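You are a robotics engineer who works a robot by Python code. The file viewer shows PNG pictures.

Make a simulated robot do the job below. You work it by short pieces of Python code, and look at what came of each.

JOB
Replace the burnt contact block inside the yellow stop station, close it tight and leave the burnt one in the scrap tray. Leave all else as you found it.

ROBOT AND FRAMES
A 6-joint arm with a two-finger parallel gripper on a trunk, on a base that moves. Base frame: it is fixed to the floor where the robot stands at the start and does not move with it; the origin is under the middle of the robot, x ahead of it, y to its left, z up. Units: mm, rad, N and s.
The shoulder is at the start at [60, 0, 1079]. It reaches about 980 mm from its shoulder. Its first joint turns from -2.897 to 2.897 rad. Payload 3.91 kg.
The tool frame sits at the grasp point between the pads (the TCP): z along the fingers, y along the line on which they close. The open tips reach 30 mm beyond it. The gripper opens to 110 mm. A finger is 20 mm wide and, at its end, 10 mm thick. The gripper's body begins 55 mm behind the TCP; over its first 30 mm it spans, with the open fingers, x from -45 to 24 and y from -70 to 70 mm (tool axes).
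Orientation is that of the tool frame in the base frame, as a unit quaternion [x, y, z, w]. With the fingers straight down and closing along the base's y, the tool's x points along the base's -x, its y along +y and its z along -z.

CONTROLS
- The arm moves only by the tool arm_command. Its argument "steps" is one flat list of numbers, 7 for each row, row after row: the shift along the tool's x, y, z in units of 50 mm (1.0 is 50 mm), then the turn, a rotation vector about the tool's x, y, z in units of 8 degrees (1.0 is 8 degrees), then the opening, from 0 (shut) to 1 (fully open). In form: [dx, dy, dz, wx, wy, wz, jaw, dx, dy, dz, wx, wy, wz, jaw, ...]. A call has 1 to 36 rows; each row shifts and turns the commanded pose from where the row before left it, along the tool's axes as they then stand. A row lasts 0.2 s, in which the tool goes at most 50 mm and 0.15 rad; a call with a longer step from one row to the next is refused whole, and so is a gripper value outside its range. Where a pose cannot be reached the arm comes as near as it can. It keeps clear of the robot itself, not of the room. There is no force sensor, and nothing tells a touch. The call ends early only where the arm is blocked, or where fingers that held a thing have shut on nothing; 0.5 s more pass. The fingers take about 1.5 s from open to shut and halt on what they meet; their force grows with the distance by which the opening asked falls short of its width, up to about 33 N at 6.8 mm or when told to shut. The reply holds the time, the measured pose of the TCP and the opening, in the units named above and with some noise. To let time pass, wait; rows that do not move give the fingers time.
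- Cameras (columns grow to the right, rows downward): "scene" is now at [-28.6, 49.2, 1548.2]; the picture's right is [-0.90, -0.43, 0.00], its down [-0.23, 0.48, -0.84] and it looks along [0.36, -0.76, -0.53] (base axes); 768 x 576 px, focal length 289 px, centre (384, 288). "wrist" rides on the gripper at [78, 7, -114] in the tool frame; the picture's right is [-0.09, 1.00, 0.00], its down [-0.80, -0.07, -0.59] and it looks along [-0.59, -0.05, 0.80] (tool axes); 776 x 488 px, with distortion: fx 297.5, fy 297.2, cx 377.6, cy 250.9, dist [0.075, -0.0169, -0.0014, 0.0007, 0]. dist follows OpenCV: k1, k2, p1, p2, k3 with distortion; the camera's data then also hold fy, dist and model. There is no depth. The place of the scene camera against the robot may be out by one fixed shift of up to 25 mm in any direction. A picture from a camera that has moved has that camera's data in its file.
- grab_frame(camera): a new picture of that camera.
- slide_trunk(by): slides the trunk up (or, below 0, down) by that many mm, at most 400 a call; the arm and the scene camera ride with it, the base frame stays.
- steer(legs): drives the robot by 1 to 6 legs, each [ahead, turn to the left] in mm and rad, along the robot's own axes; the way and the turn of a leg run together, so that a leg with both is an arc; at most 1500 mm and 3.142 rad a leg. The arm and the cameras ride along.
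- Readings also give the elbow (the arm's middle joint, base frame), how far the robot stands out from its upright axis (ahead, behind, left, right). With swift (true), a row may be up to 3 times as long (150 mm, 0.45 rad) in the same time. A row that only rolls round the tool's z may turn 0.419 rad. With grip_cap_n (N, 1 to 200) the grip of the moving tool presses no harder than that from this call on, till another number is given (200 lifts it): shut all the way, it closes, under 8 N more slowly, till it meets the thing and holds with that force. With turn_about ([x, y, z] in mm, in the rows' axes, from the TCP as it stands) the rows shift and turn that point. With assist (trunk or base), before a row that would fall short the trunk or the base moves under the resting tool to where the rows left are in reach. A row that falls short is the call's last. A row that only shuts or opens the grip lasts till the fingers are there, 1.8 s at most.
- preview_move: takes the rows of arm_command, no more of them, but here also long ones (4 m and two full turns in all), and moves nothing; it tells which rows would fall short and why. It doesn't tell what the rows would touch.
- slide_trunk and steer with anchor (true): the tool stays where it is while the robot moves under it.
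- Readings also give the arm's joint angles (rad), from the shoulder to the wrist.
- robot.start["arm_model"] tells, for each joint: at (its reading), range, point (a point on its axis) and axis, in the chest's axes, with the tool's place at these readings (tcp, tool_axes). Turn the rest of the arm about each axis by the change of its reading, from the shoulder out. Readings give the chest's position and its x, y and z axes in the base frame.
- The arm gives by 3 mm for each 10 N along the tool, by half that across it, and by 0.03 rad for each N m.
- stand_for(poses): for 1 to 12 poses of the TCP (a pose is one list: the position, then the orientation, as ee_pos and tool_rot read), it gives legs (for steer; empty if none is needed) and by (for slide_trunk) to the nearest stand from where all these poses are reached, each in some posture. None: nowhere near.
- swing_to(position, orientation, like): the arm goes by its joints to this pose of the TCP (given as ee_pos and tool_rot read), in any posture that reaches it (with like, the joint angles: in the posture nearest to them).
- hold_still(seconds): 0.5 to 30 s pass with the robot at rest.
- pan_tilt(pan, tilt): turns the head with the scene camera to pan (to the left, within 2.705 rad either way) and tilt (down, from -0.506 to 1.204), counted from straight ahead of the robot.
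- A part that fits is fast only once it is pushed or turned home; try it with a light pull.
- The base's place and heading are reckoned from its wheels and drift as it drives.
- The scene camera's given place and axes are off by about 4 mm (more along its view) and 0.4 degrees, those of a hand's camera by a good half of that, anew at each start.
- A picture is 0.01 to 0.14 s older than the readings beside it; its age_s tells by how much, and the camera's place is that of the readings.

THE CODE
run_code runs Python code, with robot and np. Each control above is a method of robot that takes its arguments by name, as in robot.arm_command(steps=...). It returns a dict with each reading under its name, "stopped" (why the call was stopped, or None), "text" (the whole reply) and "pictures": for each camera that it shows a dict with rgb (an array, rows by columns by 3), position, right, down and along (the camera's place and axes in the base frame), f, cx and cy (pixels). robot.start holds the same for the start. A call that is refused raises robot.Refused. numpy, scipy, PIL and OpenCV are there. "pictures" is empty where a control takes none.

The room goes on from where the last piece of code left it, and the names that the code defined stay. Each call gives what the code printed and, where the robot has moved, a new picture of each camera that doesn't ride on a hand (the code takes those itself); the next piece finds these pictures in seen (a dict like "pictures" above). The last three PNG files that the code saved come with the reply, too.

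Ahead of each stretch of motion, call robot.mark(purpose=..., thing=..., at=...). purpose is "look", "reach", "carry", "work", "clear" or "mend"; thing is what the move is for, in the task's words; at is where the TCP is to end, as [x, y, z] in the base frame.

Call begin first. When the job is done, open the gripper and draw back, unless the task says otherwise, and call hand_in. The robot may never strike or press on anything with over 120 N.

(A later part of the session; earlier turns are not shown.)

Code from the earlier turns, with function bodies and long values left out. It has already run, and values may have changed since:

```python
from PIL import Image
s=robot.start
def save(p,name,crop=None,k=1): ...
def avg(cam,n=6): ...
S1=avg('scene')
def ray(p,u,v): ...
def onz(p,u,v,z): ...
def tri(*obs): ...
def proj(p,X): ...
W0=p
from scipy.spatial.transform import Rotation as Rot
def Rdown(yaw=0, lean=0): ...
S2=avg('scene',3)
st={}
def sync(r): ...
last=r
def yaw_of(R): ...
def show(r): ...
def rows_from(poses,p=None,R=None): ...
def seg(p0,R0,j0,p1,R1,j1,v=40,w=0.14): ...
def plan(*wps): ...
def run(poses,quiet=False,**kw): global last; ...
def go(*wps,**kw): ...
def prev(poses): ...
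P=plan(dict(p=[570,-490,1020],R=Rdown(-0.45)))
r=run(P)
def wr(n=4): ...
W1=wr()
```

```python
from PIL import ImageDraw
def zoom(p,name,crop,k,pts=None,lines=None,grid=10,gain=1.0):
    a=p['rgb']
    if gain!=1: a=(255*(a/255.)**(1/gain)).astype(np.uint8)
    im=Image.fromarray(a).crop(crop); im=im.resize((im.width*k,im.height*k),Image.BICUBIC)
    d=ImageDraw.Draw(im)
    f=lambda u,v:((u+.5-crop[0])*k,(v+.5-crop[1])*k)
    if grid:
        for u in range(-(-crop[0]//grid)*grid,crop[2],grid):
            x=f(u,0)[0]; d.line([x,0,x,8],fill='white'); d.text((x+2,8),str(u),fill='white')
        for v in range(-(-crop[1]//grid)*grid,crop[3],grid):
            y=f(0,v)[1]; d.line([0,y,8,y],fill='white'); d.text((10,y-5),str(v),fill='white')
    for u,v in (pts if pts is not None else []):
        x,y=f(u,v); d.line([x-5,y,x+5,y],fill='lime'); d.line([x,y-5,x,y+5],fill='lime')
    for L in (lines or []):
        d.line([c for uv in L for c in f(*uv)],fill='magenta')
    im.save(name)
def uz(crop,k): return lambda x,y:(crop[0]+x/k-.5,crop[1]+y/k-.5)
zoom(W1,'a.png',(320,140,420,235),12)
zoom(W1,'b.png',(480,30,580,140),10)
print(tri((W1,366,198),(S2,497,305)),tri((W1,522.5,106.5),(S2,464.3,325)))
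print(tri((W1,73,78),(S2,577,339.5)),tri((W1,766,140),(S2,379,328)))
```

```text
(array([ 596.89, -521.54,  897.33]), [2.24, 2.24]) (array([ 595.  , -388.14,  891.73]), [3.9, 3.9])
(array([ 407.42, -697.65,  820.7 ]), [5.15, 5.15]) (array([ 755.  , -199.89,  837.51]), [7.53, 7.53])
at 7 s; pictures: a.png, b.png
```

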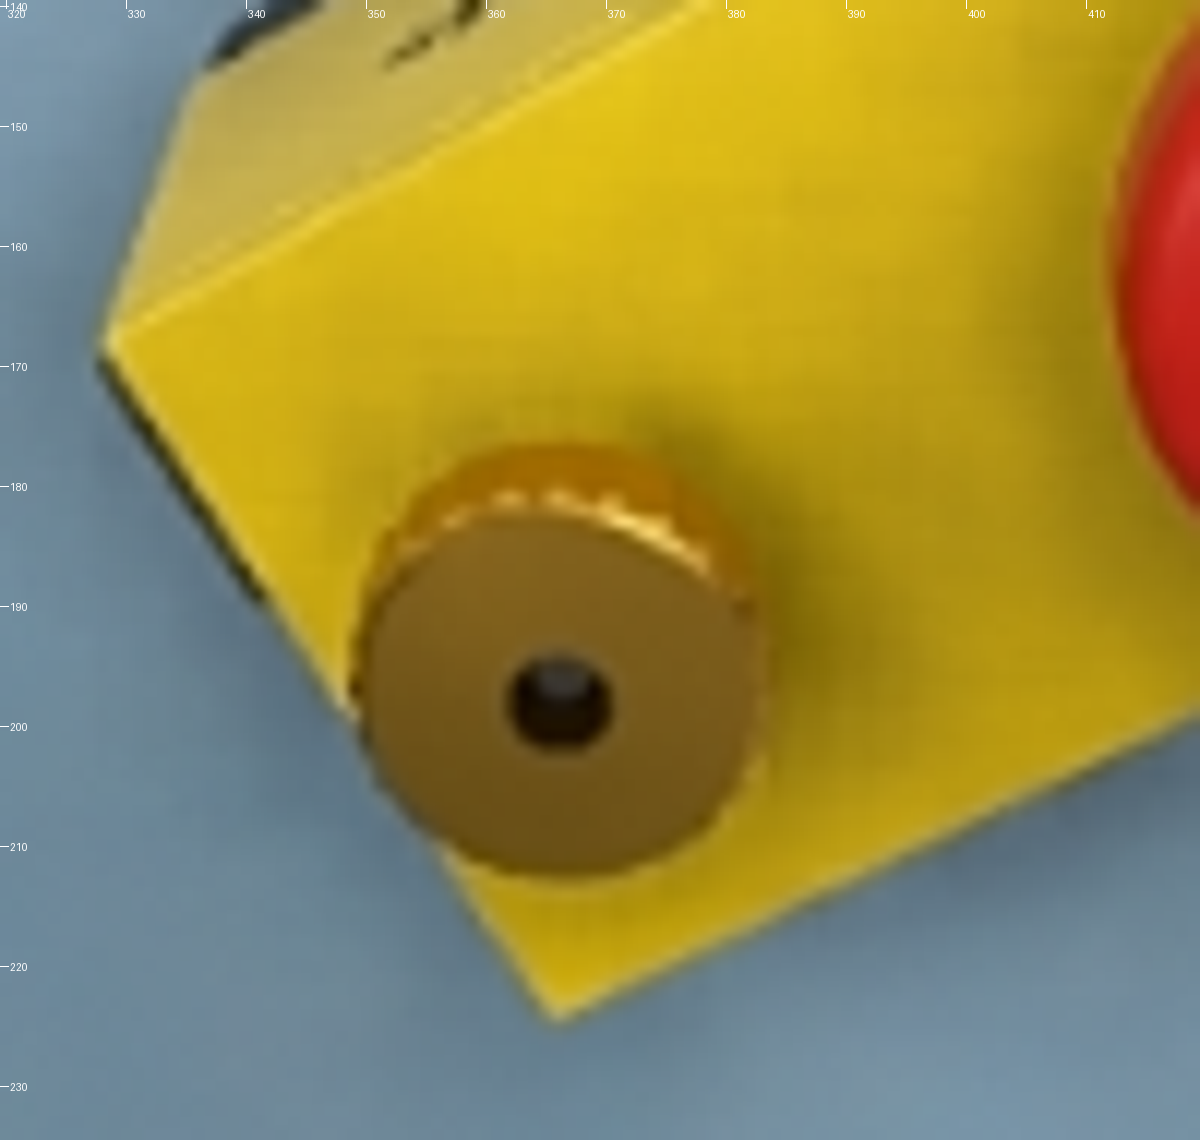

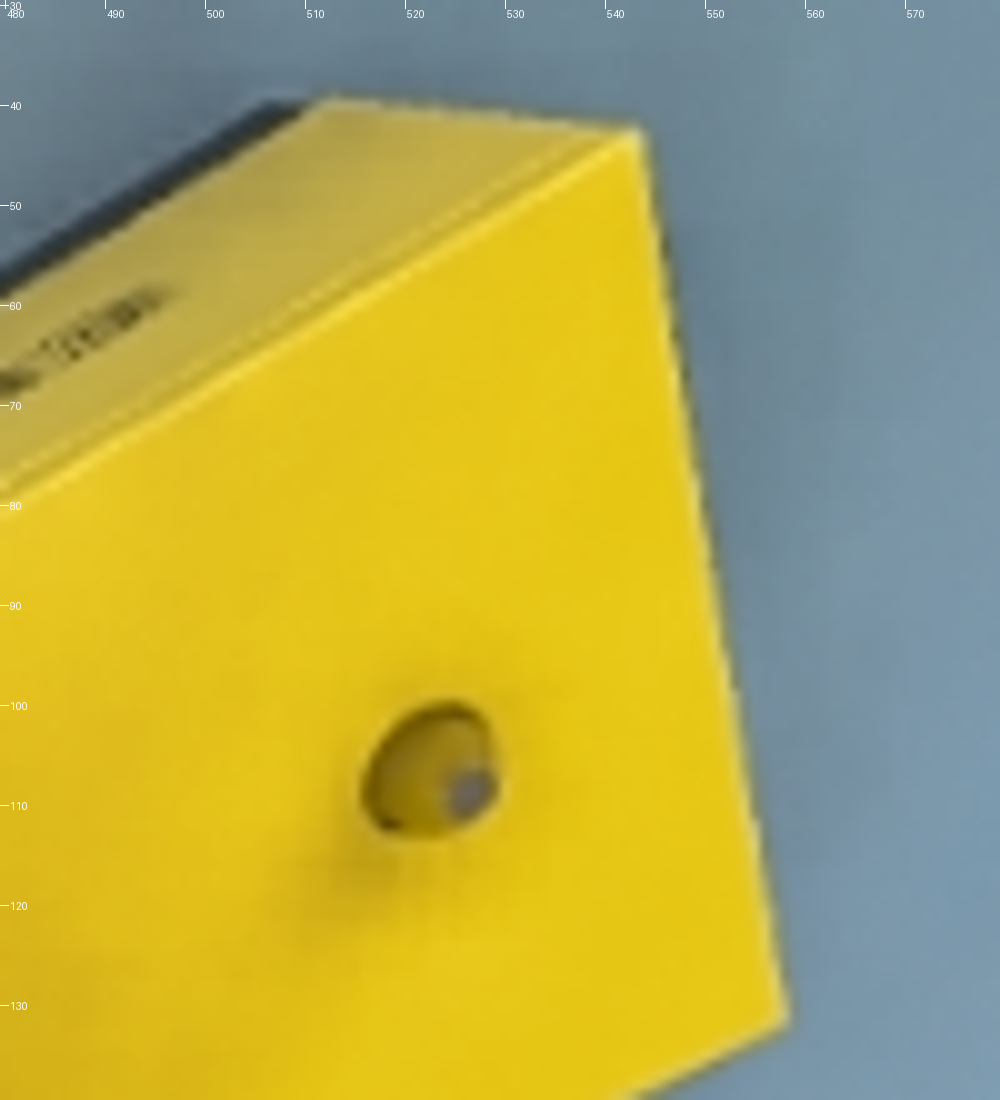

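```python
robot.mark(purpose='reach', thing='thumb nut of the yellow stop station', at=[597,-521,965])
r=go(dict(p=[590,-512,992],R=Rdown(-2.0),gap=75))
W2=wr(); save(W2,'a.png',k=2)
print(tri((W1,366,198),(W2,*proj(W2,[597,-521,897])[0])))
```

```text
t 9.7 pos [590.7, -514.2, 990.3] cmd [ 590. -512.  992.] yaw -2.008 z [-0.0038, 0.0023] rerr [0.0023, 0.0038, -0.0083] gap 75.0 j [0.449, 0.614, 0.0, 1.588, -0.002, 0.941, 1.11] stop None
(array([ 597.68, -519.9 ,  901.06]), [0.35, 0.35])
at 10 s; pictures: scene, a.png
```

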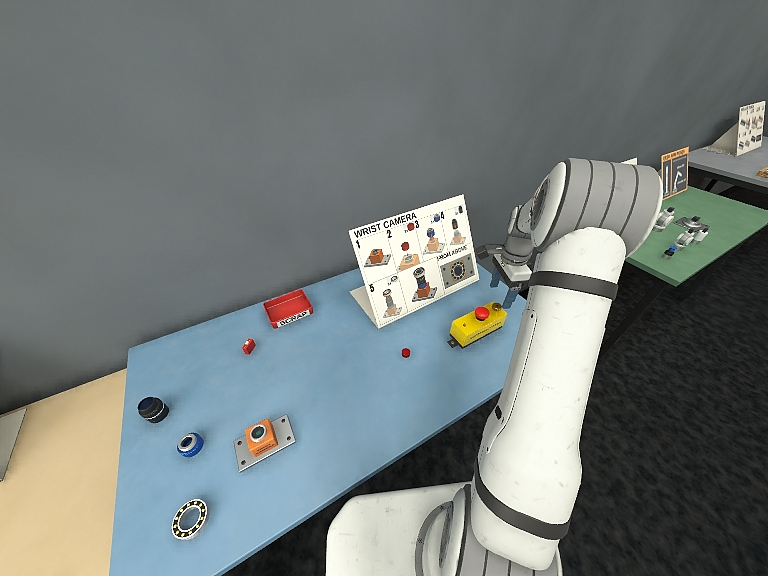

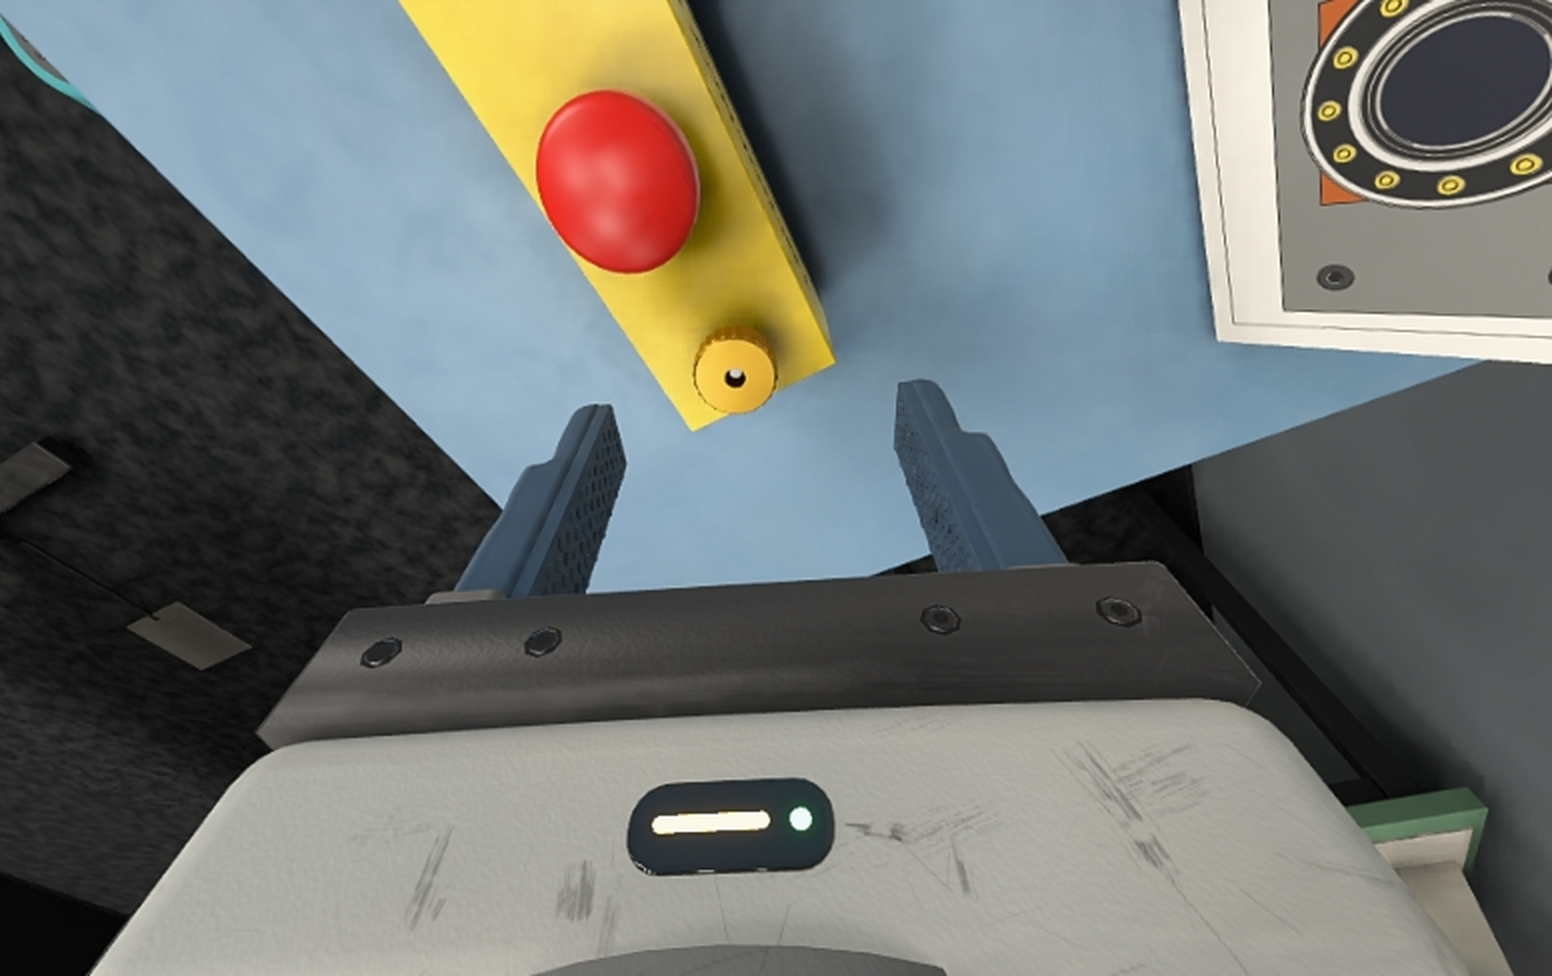

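```python
zoom(W2,'a.png',(325,140,425,225),12)
print(tri((W1,366.1,198.1),(W2,367.3,188.3)))
print(tri((W1,327.8,168),(W2,346,215)),tri((W1,365.8,224.8),(W2,417.5,180.5)))
print(tri((W1,442.5,160),(W2,308.5,91)))
print(robot.preview_move(steps=[0,0,0,0,0,0,st['jaw']]))
g=robot.grab_frame(camera='wrist'); print(g['text'])
print(W2['tcp'],W2['quat'],W2['position'],W2['right'].tolist())
```

```text
(array([ 584.86, -511.05,  933.75]), [0.29, 0.29])
(array([ 556.45, -527.47,  916.66]), [0.26, 0.26]) (array([ 611.97, -528.97,  917.8 ]), [0.24, 0.24])
(array([ 586.8 , -452.12,  935.73]), [0.37, 0.37])
{'stopped': None, 'text': 'every row is in reach', 'every row is in reach': '', 'pictures': {}}
taken
[ 590.7 -514.2  990.3] [0.844, 0.537, -0.001, -0.002] [ 630.  -447.2 1103.3] [0.8654, -0.5009, -0.0036]
at 10 s; pictures: scene, a.png
```

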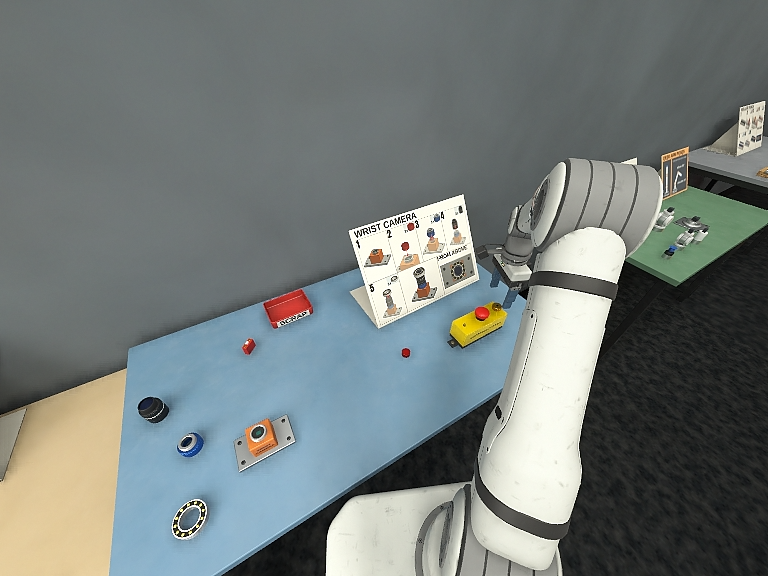

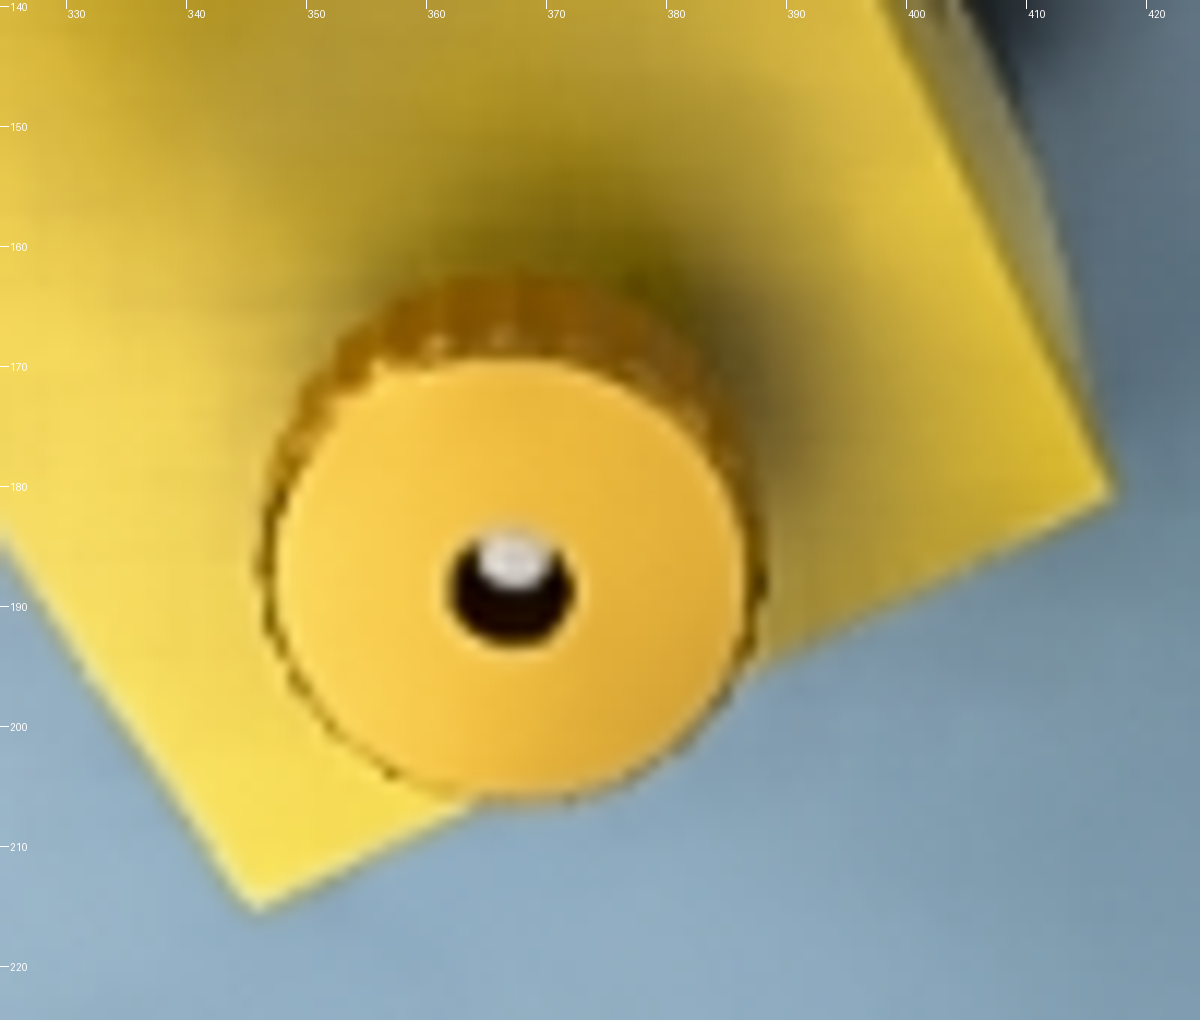

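```python
def Rcam(p):
    M=np.stack([p['right'],p['down'],p['along']],1); return Rot.from_matrix(M)
for Wk,tcp,qq in ((W0,s['ee_pos'],s['tool_rot']),(W1,W1['tcp'],W1['quat']),(W2,W2['tcp'],W2['quat'])):
    R=Rot.from_quat(qq); print(R.inv().apply(Wk['position']-tcp),(R.inv()*Rcam(Wk)).as_rotvec().round(4).tolist())
RC=Rot.concatenate([Rot.from_quat(w['quat']).inv()*Rcam(w) for w in (W1,W2)]).mean()
TC=np.mean([(Rcam(w)*RC.inv()).inv().apply(w['position']-w['tcp']) for w in (W1,W2)],0); print(TC)
def toolcam(p):
    q=dict(p); M=RC.as_matrix(); q['position']=TC.copy(); q['right'],q['down'],q['along']=M[:,0],M[:,1],M[:,2]; return q
def onplane(p,u,v,n,c):
    o,d=ray(p,u,v); n=np.array(n,float); return o+d*(c-o@n)/(d@n)
T2=toolcam(W2)
pts=proj(T2,[[sx*10,sy*37.5,30] for sx in(1,-1) for sy in (1,-1)]+[[sx*10,sy*37.5,0] for sx in(1,-1) for sy in (1,-1)])
zoom(W2,'a.png',(430,175,550,295),9,pts=pts,gain=1.6)
zoom(W2,'b.png',(215,185,335,305),9,pts=pts,gain=1.6)
for uv in [(449,191),(469,193),(481,217),(494,218),(505,243),(533,282)]: print(onplane(T2,*uv,[1,0,0],10))
```

```text
[  77.78    5.9  -112.46] [-0.4805, -0.5243, 1.5973]
[  76.8     5.85 -113.25] [-0.4799, -0.5254, 1.5976]
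[  77.39    6.71 -113.  ] [-0.4842, -0.527, 1.596]
[  77.09    6.28 -113.12]
[10.   35.76 23.5 ]
[10.   44.43 19.48]
[10.   43.9  -3.33]
[10.   48.66 -4.94]
[ 10.    47.12 -22.79]
[ 10.    48.29 -43.89]
at 10 s; pictures: a.png, b.png
```

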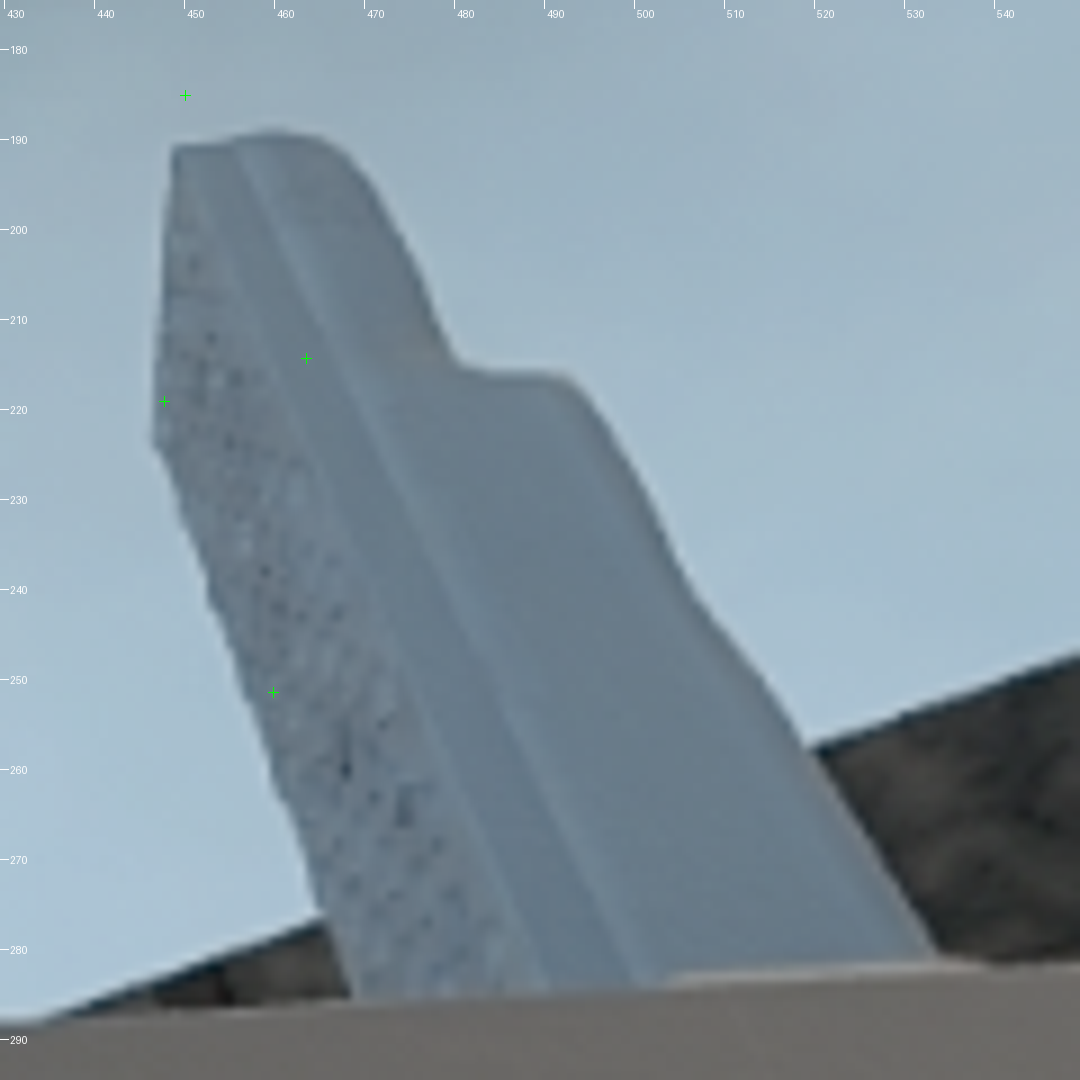

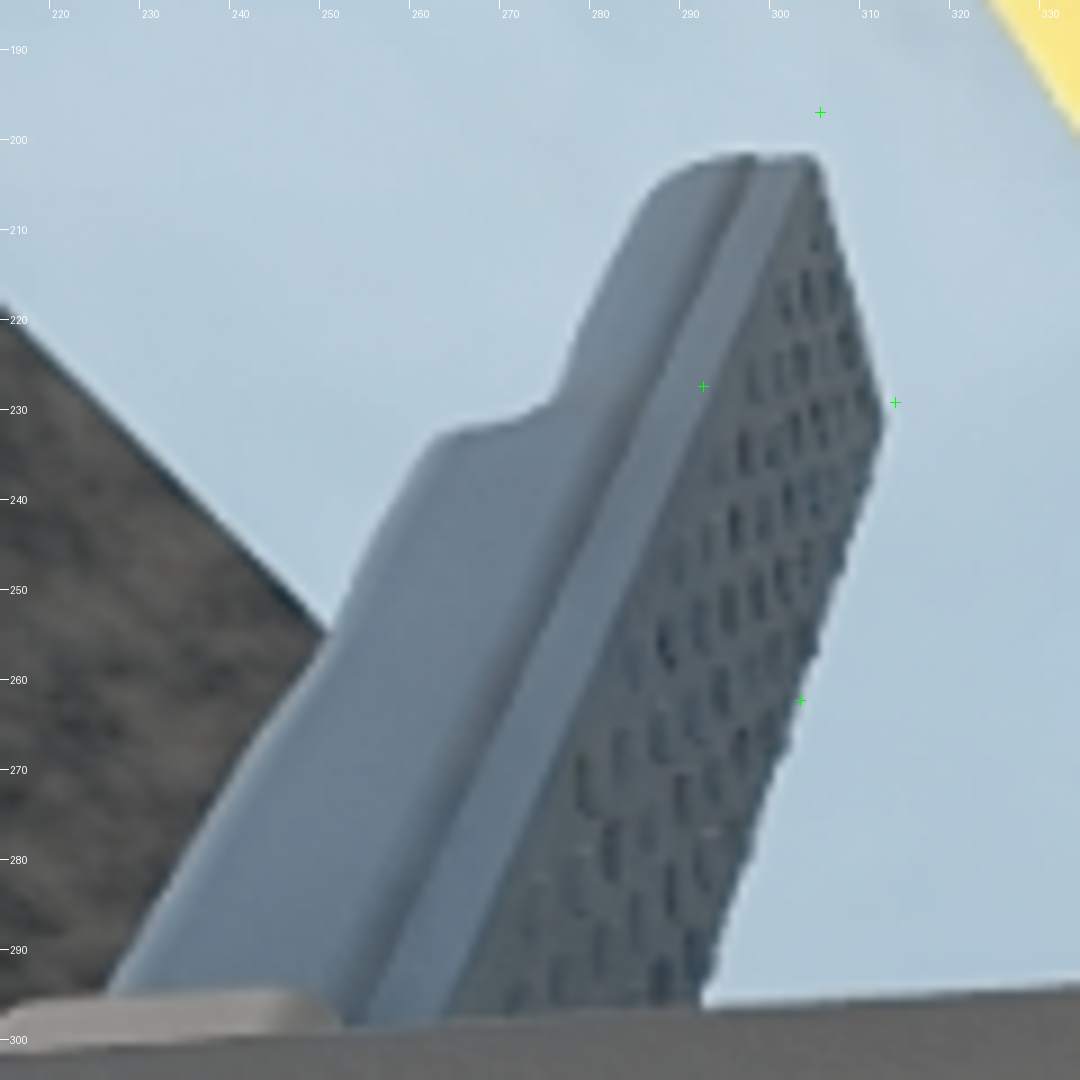

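```python
robot.mark(purpose='reach', thing='thumb nut of the yellow stop station', at=[585,-510,977])
r=go(dict(p=[585,-510,978],R=Rdown(-3.6),gap=42))
W3=wr(); save(W3,'a.png',k=2)
zoom(W3,'b.png',(315,125,445,240),9)
W0['tcp']=np.array(s['ee_pos']);W0['quat']=s['tool_rot']
LOG=[W0,W1,W2,W3]
for Wk in LOG:
    R=Rot.from_quat(Wk['quat']); print(R.inv().apply(Wk['position']-Wk['tcp']),(R.inv()*Rcam(Wk)).as_rotvec().round(4).tolist())
print(r['text'])
```

```text
t 12.9 pos [584.7, -510.6, 976.4] cmd [ 585. -510.  978.] yaw 2.679 z [-0.0015, 0.0024] rerr [0.0024, 0.0015, -0.0039] gap 41.3 j [0.456, 0.62, 0.0, 1.625, 0.0, 0.899, 2.698] stop None
[  77.78    5.9  -112.46] [-0.4805, -0.5243, 1.5973]
[  76.8     5.85 -113.25] [-0.4799, -0.5254, 1.5976]
[  77.39    6.71 -113.  ] [-0.4842, -0.527, 1.596]
[  78.38    7.45 -113.5 ] [-0.4816, -0.5219, 1.5969]
clock: 12.9
ee_pos: [584.7, -510.6, 976.4]
tool_rot: [0.973, -0.229, -0.001, -0.001]
finger_gap: 41.3
joint angles: [0.456, 0.62, 0.0, 1.625, 0.0, 0.899, 2.698]
elbow: [392.3, -263.3, 1383.6]
joints allow a turn about the tool's z of: [0.175, -5.585]
trunk travel left (down, up): [-504.0, 106.0]
robot x, y, heading: [172.9, -32.7, -0.448]
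stands out: [681.0, 260.0, 263.0, 309.0]
chest position: [174.8, -31.9, 1078.9]
chest axes: [[0.9007, -0.4345, -0.0004], [0.4345, 0.9007, 0.0], [0.0003, -0.0002, 1.0]]
head pan, tilt: [-0.099, 0.75]
at 13 s; pictures: scene, a.png, b.png
```

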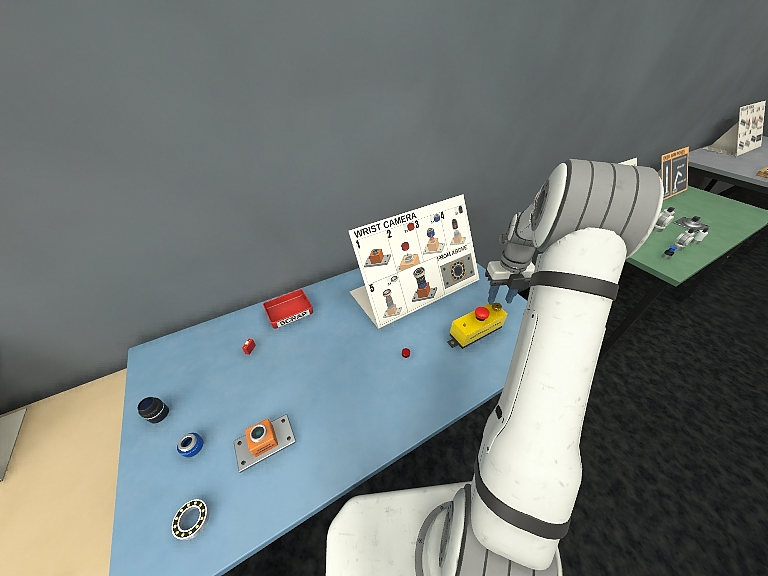

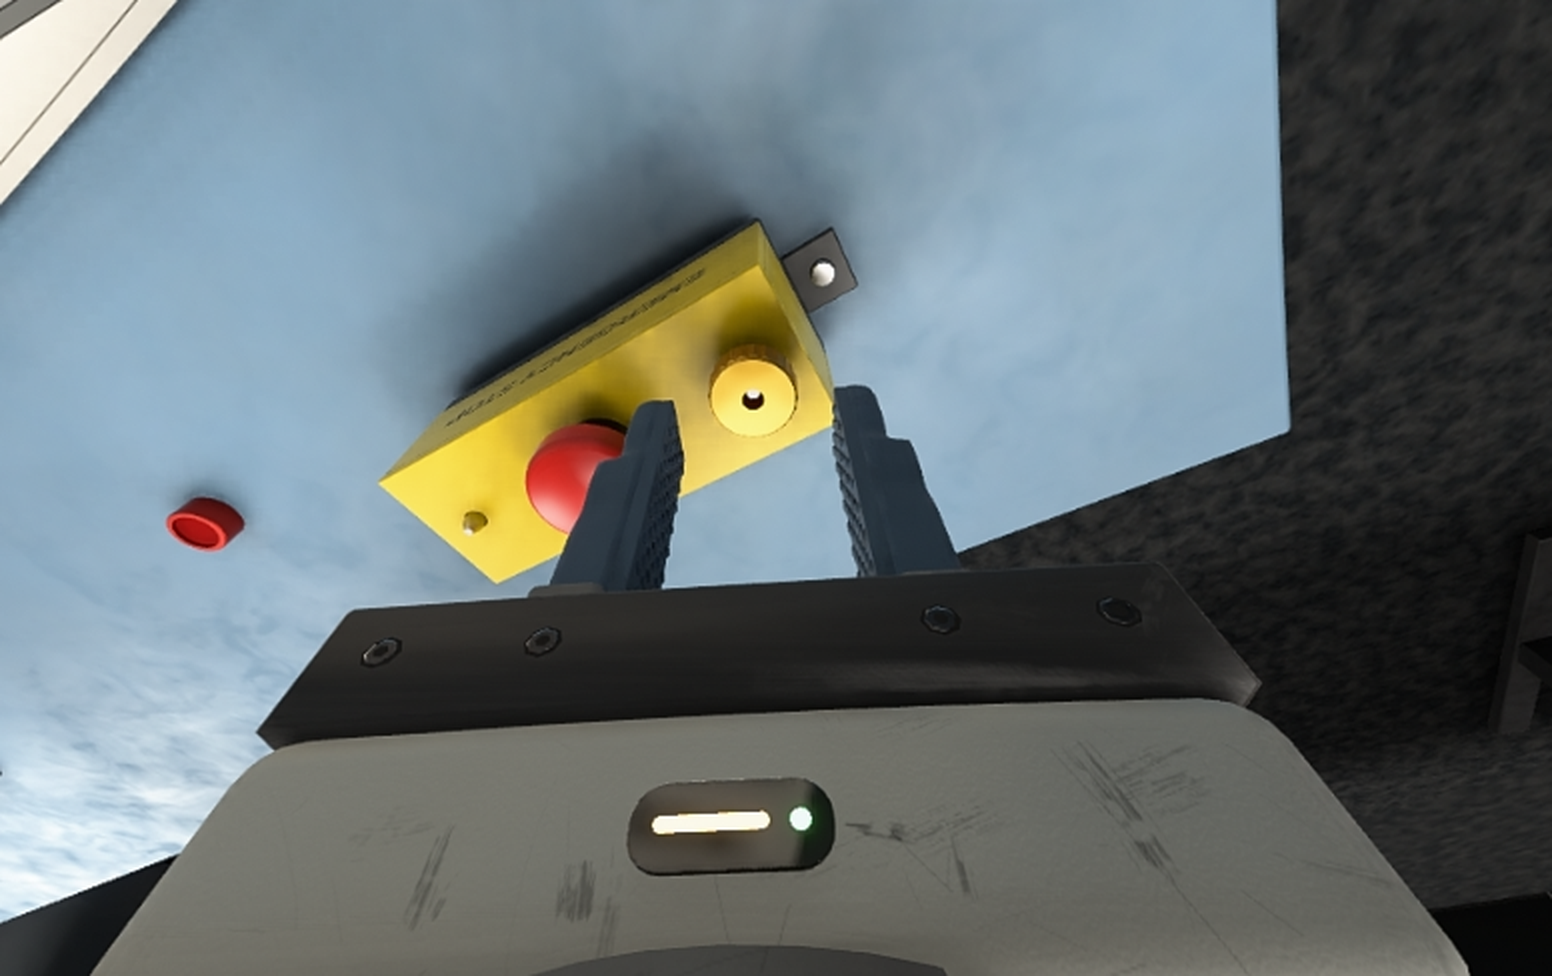

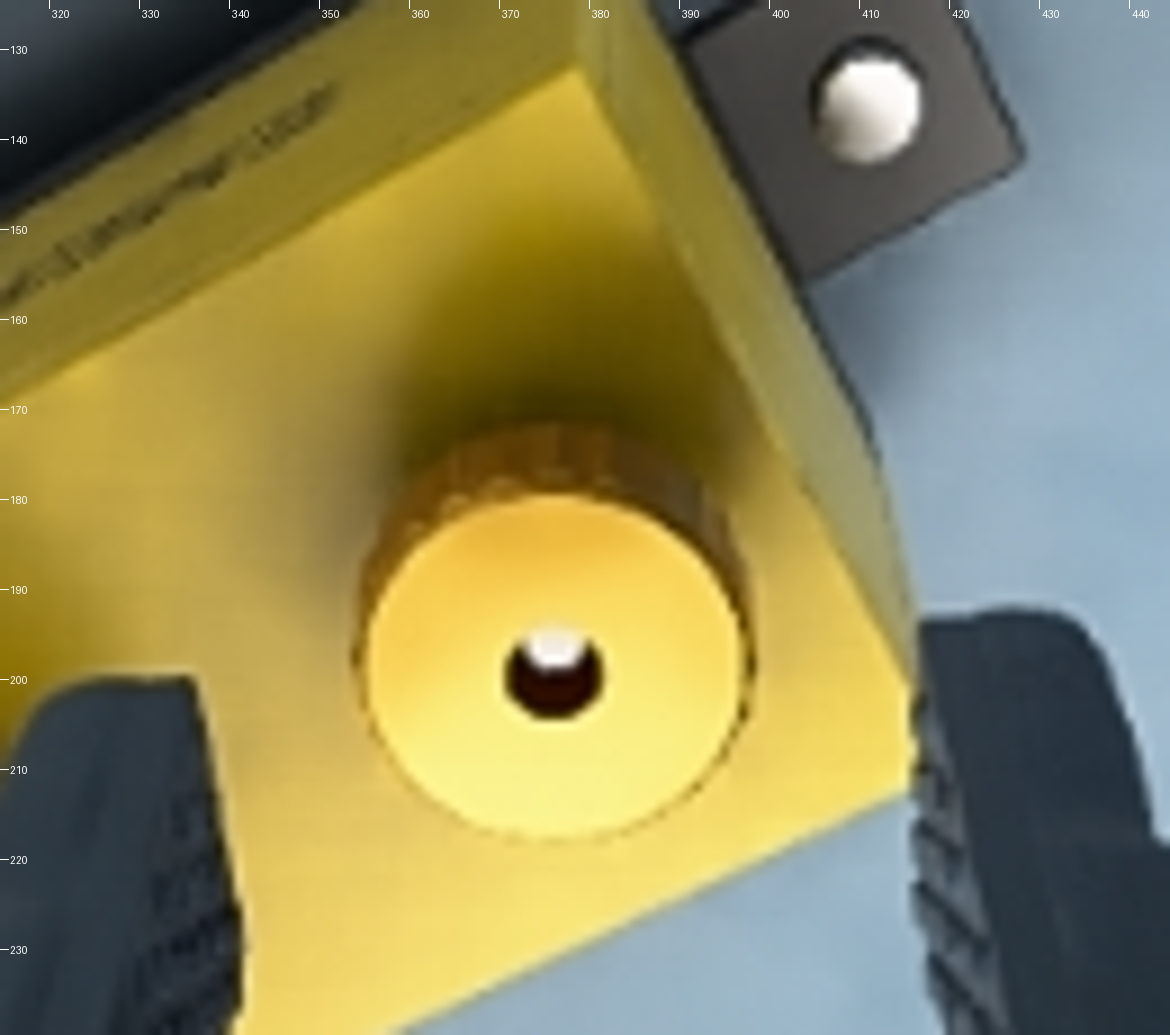

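```python
def sheet(items,name,half=12,k=14,cols=4,gain=1.0):
    ims=[]
    for p,u,v in items:
        u0,v0=int(round(u))-half,int(round(v))-half
        zoom(p,'/tmp/_t.png',(u0,v0,u0+2*half+1,v0+2*half+1),k,pts=[(u,v)],grid=5,gain=gain); ims.append(Image.open('/tmp/_t.png').copy())
    w=ims[0].width; S=Image.new('RGB',(w*cols,w*(-(-len(ims)//cols))))
    for i,im in enumerate(ims): S.paste(im,((i%cols)*w,(i//cols)*w))
    S.save(name)
sheet([(W3,189.5,241.5),(W3,248.5,291.5),(W3,645,216),(W3,234,264),(W1,73,78),(W1,526.5,109),(W1,483,188),(W1,479.5,220),(W1,274,204.5),(W1,283,233),(W3,416.5,193),(W3,341.5,229)],'a.png',gain=1.3)
```

```text
at 13 s; pictures: _t.png, a.png
```

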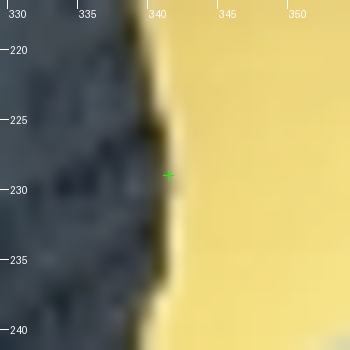

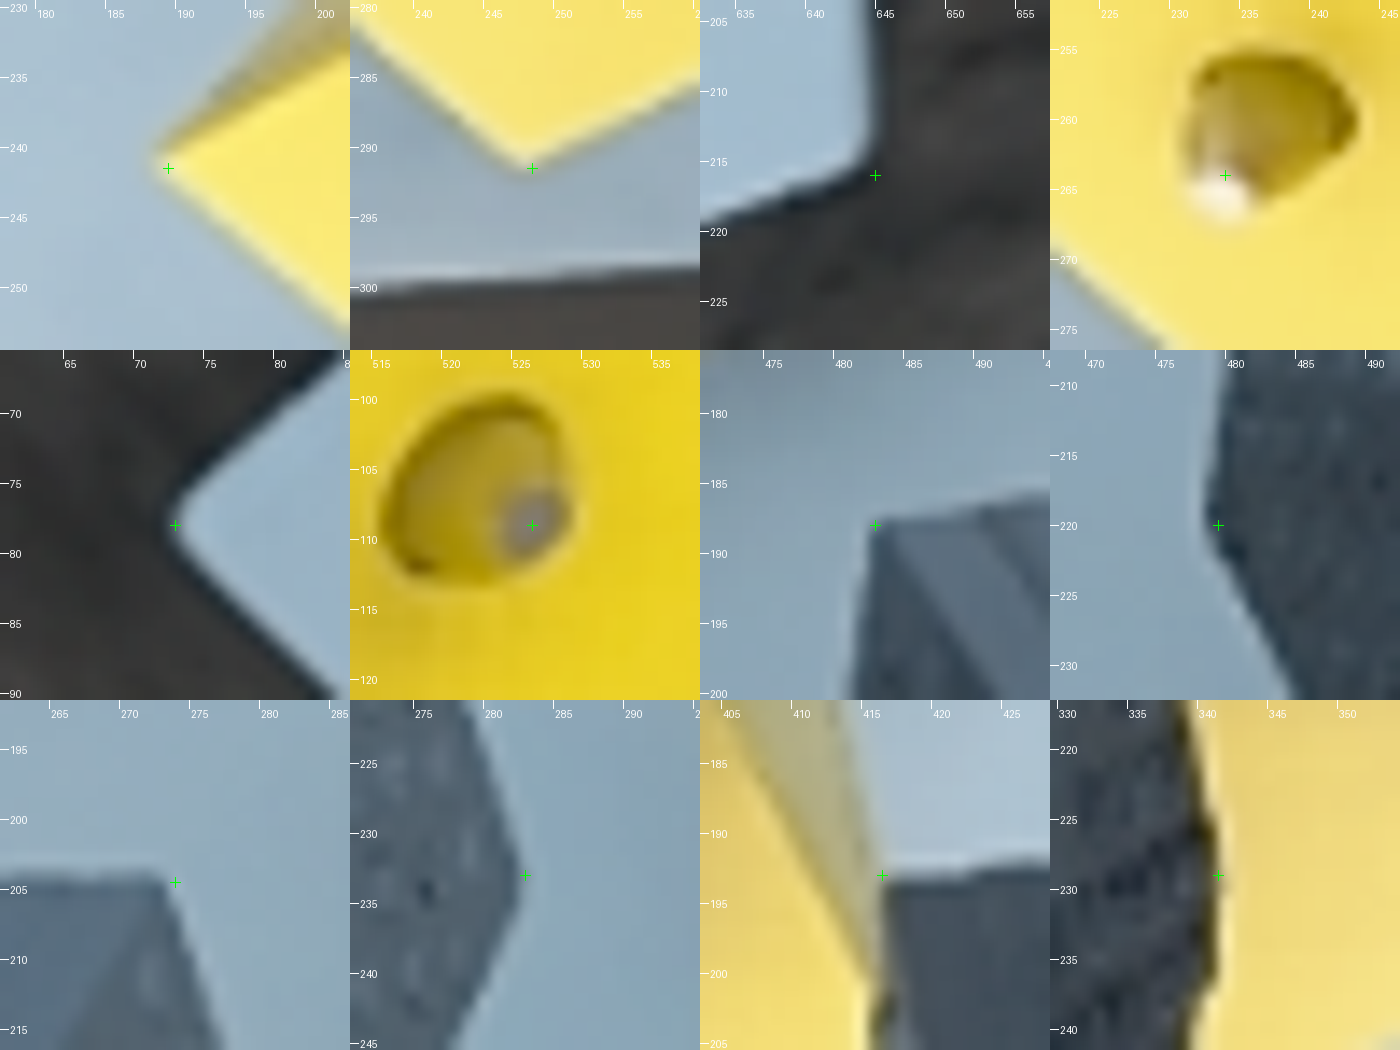

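```python
for i in range(3):
    g=robot.grab_frame(camera='wrist')['pictures']['wrist']; print(g['position'],g['right'].tolist(),g['along'].tolist())
from scipy.optimize import least_squares
VIEWS={'1':W1,'2':W2,'3':W3}
OBS={'nut':[('1',366.1,198.1),('2',367.3,188.5),('3',376.1,199.3)],
'A':[('1',327.8,168),('2',346,215.3)],
'B':[('1',365.8,224.8),('2',417.5,180.7),('3',378.7,131.5)],
'C':[('1',558.3,131.5),('3',188.6,241.2)],
'D':[('1',543.7,42.5),('3',248,291.8)],
'T':[('1',72,78),('3',645,215.3)],
'pin':[('1',526.5,109),('3',233.6,265.3)]}
FING=[(109.9,1,1,482.7,187.7),(109.9,-1,1,478.5,220.3),(109.9,1,-1,273.3,204),(109.9,-1,-1,283.2,234.8),
(75,1,1,448.7,190.6),(75,-1,1,446.4,223),(75,1,-1,305.2,201.7),(75,-1,-1,313.2,232.5),(41.6,1,1,416.5,193.3),(41.6,1,-1,336,199.6)]
def camd(pos,R):
    M=R.as_matrix(); q={k:W1[k] for k in('f','fy','cx','cy','dist')}; q.update(position=pos,right=M[:,0],down=M[:,1],along=M[:,2]); return q
def BA(flat=(('A','B','C','D'),),sig=0.25,verbose=True):
    vk=list(VIEWS); pk=list(OBS)
    RCn=Rot.concatenate([Rot.from_quat(w['quat']).inv()*Rcam(w) for w in LOG]).mean()
    TCn=np.mean([(Rcam(w)*RCn.inv()).inv().apply(w['position']-w['tcp']) for w in LOG],0)
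    X0=[tri(*[(VIEWS[k],u,v) for k,u,v in OBS[n]])[0] for n in pk]
    x0=np.concatenate([np.zeros(6),np.zeros(3),[10,30,0],np.zeros(6*len(vk)),np.ravel(X0)])
    def unpack(x):
        dT,dR=x[:3],Rot.from_rotvec(x[3:6]); dn=x[6:9]
        Tt=TCn+dT; Rt=dR*RCn; cams={}
        for i,k in enumerate(vk):
            e=x[12+6*i:18+6*i]; w=VIEWS[k]
            Rtool=Rcam(w)*RCn.inv(); ptool=w['position']-Rtool.apply(TCn+dn)+e[:3]; Rtool=Rot.from_rotvec(e[3:])*Rtool
            cams[k]=camd(ptool+Rtool.apply(Tt),Rtool*Rt)
        return Tt,Rt,cams,dict(zip(pk,x[12+6*len(vk):].reshape(-1,3)))
    def res(x):
        Tt,Rt,cams,X=unpack(x); o=[]
        for n in pk:
            for k,u,v in OBS[n]: o+=list((proj(cams[k],X[n])[0]-[u,v])/0.4)
        ct=camd(Tt,Rt)
        for g,sx,sy,u,v in FING: o+=list((proj(ct,[sx*x[9],sy*(g/2+x[11]),x[10]])[0]-[u,v])/0.6)
        o+=list(x[:3]/2.5)+list(x[3:6]/0.005)+list(x[6:9]/(0.5/np.sqrt(len(LOG))))+[(x[9]-10)/.7,(x[10]-30)/.5,x[11]/.5]
        for i in range(len(vk)): o+=list(x[12+6*i:15+6*i]/sig)+list(x[15+6*i:18+6*i]/0.001)
        for F in flat:
            zs=np.array([X[n][2] for n in F]); o+=list((zs-zs.mean())/0.2)
        return np.array(o)
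    so=least_squares(res,x0,x_scale='jac'); Tt,Rt,cams,X=unpack(so.x)
    sd=np.sqrt(np.diag(np.linalg.inv(so.jac.T@so.jac)))
    if verbose:
        print('cost',so.cost,len(so.fun),'dT',so.x[:3],sd[:3],'dR',so.x[3:6].round(4).tolist(),sd[3:6].round(4).tolist(),'dn',so.x[6:9],'fing',so.x[9:12],'TCn',TCn)
        for i,n in enumerate(pk): print(n,X[n],sd[12+6*len(vk)+3*i:][:3],[(k,(proj(cams[k],X[n])[0]-[u,v]).round(1).tolist()) for k,u,v in OBS[n]])
        print(so.x[12:12+6*len(vk)].reshape(-1,6)[:,:3])
    return dict(Tt=Tt,Rt=Rt,TCn=TCn+so.x[6:9],RCn=RCn,X=X,cams=cams)
CAL=BA()
def toolpose(w):
    Rt=Rcam(w)*CAL['RCn'].inv(); return w['position']-Rt.apply(CAL['TCn']),Rt
def fix(w):
    p,R=toolpose(w); q=camd(p+R.apply(CAL['Tt']),R*CAL['Rt']); q['rgb']=w['rgb']; return q
def tcam(w):
    q=camd(CAL['Tt'],CAL['Rt']); q['rgb']=w['rgb']; return q
for w in LOG: print(toolpose(w)[0],w['tcp'],toolpose(w)[1].as_matrix()[:2,2].round(4).tolist())
```

```text
[ 651.7 -552.5 1089.7] [-0.5219, -0.853, 0.0008] [-0.5072, 0.3095, -0.8043]
[ 651.7 -552.5 1089.7] [-0.5219, -0.853, 0.0008] [-0.5072, 0.3095, -0.8043]
[ 651.7 -552.5 1089.7] [-0.5219, -0.853, 0.0008] [-0.5072, 0.3095, -0.8043]
cost 4.7035719052984355 86 dT [ 2.13  1.02 -1.16] [0.62 0.32 1.01] dR [0.004, 0.0018, -0.0008] [0.0013, 0.0037, 0.0023] dn [0.02 0.   0.  ] fing [ 9.77 30.04  0.37] TCn [  77.59    6.48 -113.05]
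nut [ 584.94 -511.18  929.57] [0.25 0.23 1.02] [('1', [-0.0, 0.1]), ('2', [-0.0, -0.2]), ('3', [0.1, 0.0])]
A [ 555.66 -528.01  912.46] [0.36 0.33 1.17] [('1', [-0.0, 0.1]), ('2', [-0.1, -0.0])]
B [ 612.91 -529.89  912.47] [0.28 0.28 1.16] [('1', [-0.1, -0.0]), ('2', [0.2, -0.1]), ('3', [-0.0, 0.1])]
C [ 618.16 -374.87  912.44] [0.47 0.93 1.16] [('1', [0.2, 0.2]), ('3', [0.2, 0.1])]
D [ 561.01 -372.96  912.51] [0.43 0.94 1.18] [('1', [-0.3, -0.2]), ('3', [-0.4, -0.1])]
T [ 409.6  -684.56  846.88] [1.59 1.64 2.09] [('1', [-0.1, 0.0]), ('3', [-0.1, -0.0])]
pin [ 589.2  -391.69  919.89] [0.38 0.79 1.14] [('1', [0.2, 0.1]), ('3', [0.2, -0.0])]
[[ 0.02 -0.12  0.11]
 [ 0.1   0.12 -0.05]
 [-0.12 -0.   -0.06]]
[ 115.33 -436.54 1017.04] [ 115.6 -435.9 1017.7] [0.0011, -0.0003]
[ 571.58 -492.58 1019.96] [ 571.3 -491.5 1019.8] [-0.0031, -0.0004]
[ 590.69 -514.83  990.49] [ 590.7 -514.2  990.3] [-0.0052, -0.0005]
[ 585.01 -512.12  976.71] [ 584.7 -510.6  976.4] [-0.0008, 0.0003]
at 13 s; pictures: none, as the robot has not moved
```

```python
def fitTC():
    RCn=Rot.concatenate([Rot.from_quat(w['quat']).inv()*Rcam(w) for w in LOG]).mean()
    A=[];B=[]
    for w in LOG:
        A.append(np.hstack([(Rcam(w)*RCn.inv()).as_matrix(),np.eye(3)[:,:2]]));B.append(w['position']-w['tcp'])
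    A=np.vstack(A);B=np.concatenate(B);x=np.linalg.lstsq(A,B,rcond=None)[0]
    print('TCn,b',x,'res',np.std(A@x-B)); return x
fitTC()
F3=fix(W3)
print('nut dia',np.linalg.norm(onz(F3,353.8,198,928)-onz(F3,398.3,198,928)), 'near top',onz(F3,376,179.3,929.6),'knurl bottom',[ (z,np.linalg.norm(onz(F3,376,171.2,z)[:2]-CAL['X']['nut'][:2]).round(1)) for z in (912.5,915,917,919,921)])
F1,F2=fix(W1),fix(W2)
print('stud',tri((F1,366.2,195.5),(F2,367.3,185.7),(F3,376.1,195.8)))
print('btn',tri((F1,442.5,160),(F2,308.5,91)))
NUT=CAL['X']['nut'].copy()
OFF=toolpose(W3)[0]-st['p']; print(OFF)
robot.mark(purpose='reach', thing='thumb nut of the yellow stop station', at=[585,-511,947])
r=go(dict(p=np.array([NUT[0],NUT[1],947])-OFF,R=Rdown(-3.7),gap=36,v=12))
def look(n=4):
    w=wr(n); LOG.append(w); p,R=toolpose(w); print('tool',p,'yaw %.4f'%yaw_of(R),'tilt',R.as_matrix()[:2,2].round(4).tolist(),'off',p-st['p']); return w
W4=look()
def circ(c,rad,n=40): return [[c[0]+rad*np.cos(a),c[1]+rad*np.sin(a),c[2]] for a in np.linspace(0,2*np.pi,n)]
zoom(W4,'b.png',(300,165,460,290),8,pts=proj(fix(W4),NUT))
```

```text
TCn,b [  77.83    6.61 -113.05    0.08   -1.04] res 0.3033677419128054
nut dia 26.67356092263825 near top [ 595.77 -517.62  929.6 ] knurl bottom [(912.5, np.float64(10.6)), (915, np.float64(11.6)), (917, np.float64(12.4)), (919, np.float64(13.2)), (921, np.float64(14.0))]
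stud (array([ 584.86, -511.2 ,  925.06]), [0.17, 0.38, 0.31])
btn (array([ 586.75, -450.52,  931.58]), [0.13, 0.13])
[ 0.01 -2.12 -1.29]
t 14.2 pos [586.2, -510.5, 947.1] cmd [ 584.93 -509.07  948.29] yaw 2.582 z [-0.0038, 0.0011] rerr [0.0011, 0.0038, -0.0009] gap 35.4 j [0.454, 0.663, 0.0, 1.641, 0.0, 0.841, 2.8] stop None
tool [ 585.94 -511.3   947.04] yaw 2.5804 tilt [-0.0035, 0.0036] off [ 1.01 -2.23 -1.24]
at 14 s; pictures: scene, b.png
```

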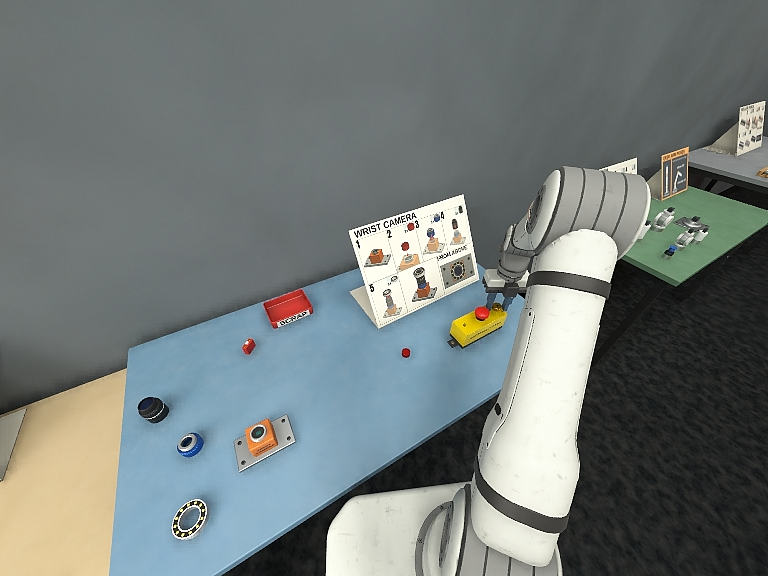

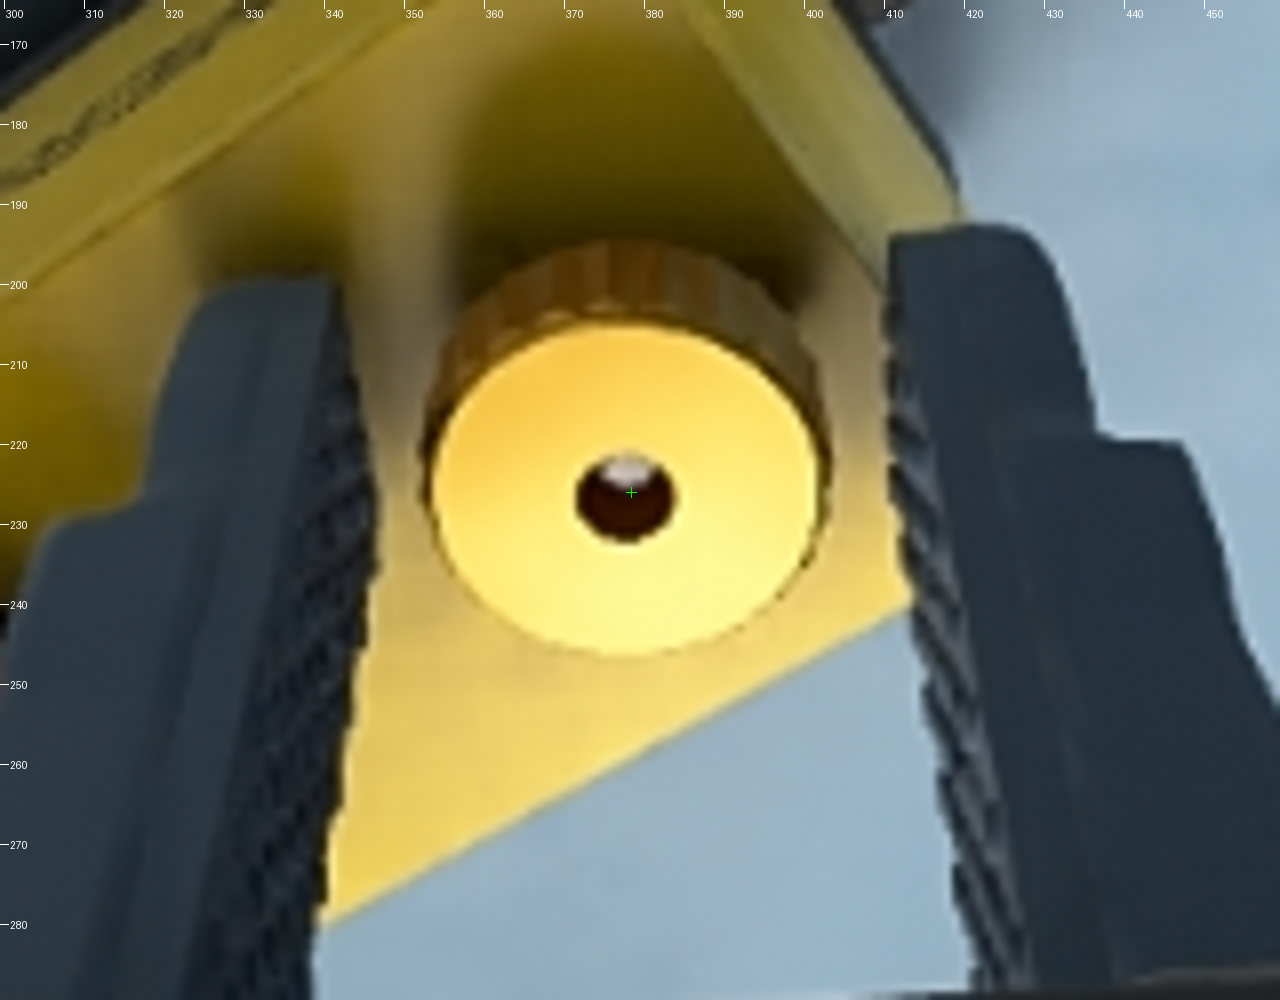

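```python
_rf=rows_from
def rows_from(poses,p=None,R=None):
    return [[(0.0 if abs(x)<1e-9 else x) for x in row] for row in _rf(poses,p,R)]
def grip(gap,**kw): return run([(st['p'],st['R'],gap/110)],**kw)
def screw(ang,rise,dxy=(0,0),fast=0.28,slow=0.14):
    # ang>0: counter-clockwise from above. Rows with a shift turn 'slow', pure rolls 'fast'.
    p,R,j=st['p'].copy(),st['R'],st['jaw']; sg=np.sign(ang); a=abs(ang)
    if fast<=slow+1e-9:
        n=int(np.ceil(a/slow)); kinds=[(a/n,True)]*n
    else:
        ns=min(4,int(a/slow)); rest=a-ns*slow; nf=int(np.ceil(rest/fast-1e-9))
        kinds=[(slow,True)]*(ns-ns//2)+[(rest/max(nf,1),False)]*nf+[(slow,True)]*(ns//2)
    m=sum(k for _,k in kinds); out=[]
    for da,k in kinds:
        R=R*Rot.from_rotvec([0,0,-sg*da])
        if k: p=p+np.array([dxy[0],dxy[1],rise])/m
        out.append((p.copy(),R,j))
    return out
robot.mark(purpose='work', thing='thumb nut of the yellow stop station', at=[585,-511,949])
r=grip(0)
W5=look()
r=run(screw(5.6,1.5,dxy=(-0.5,0)))
W6=look()
zoom(W5,'a.png',(300,165,460,290),7,pts=proj(fix(W5),NUT))
zoom(W6,'b.png',(300,165,460,290),7,pts=proj(fix(W6),NUT))
```

```text
t 15.4 pos [585.7, -510.4, 946.8] cmd [ 584.93 -509.07  948.29] yaw 2.584 z [-0.0038, 0.0011] rerr [0.0011, 0.0038, 0.001] gap 24.0 j [0.454, 0.663, 0.0, 1.642, -0.002, 0.841, 2.8] stop None
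tool [ 585.42 -511.14  946.79] yaw 2.5814 tilt [-0.0042, 0.0038] off [ 0.49 -2.07 -1.49]
t 20.4 pos [585.1, -510.0, 947.8] cmd [ 584.43 -509.07  949.79] yaw 1.897 z [-0.0012, -0.0016] rerr [-0.0016, 0.0012, -0.0026] gap 23.4 j [0.454, 0.658, 0.0, 1.646, -0.003, 0.836, -2.8] stop None
tool [ 585.48 -512.36  948.6 ] yaw 1.8997 tilt [-0.0007, -0.0036] off [ 1.05 -3.29 -1.19]
at 20 s; pictures: scene, a.png, b.png
```

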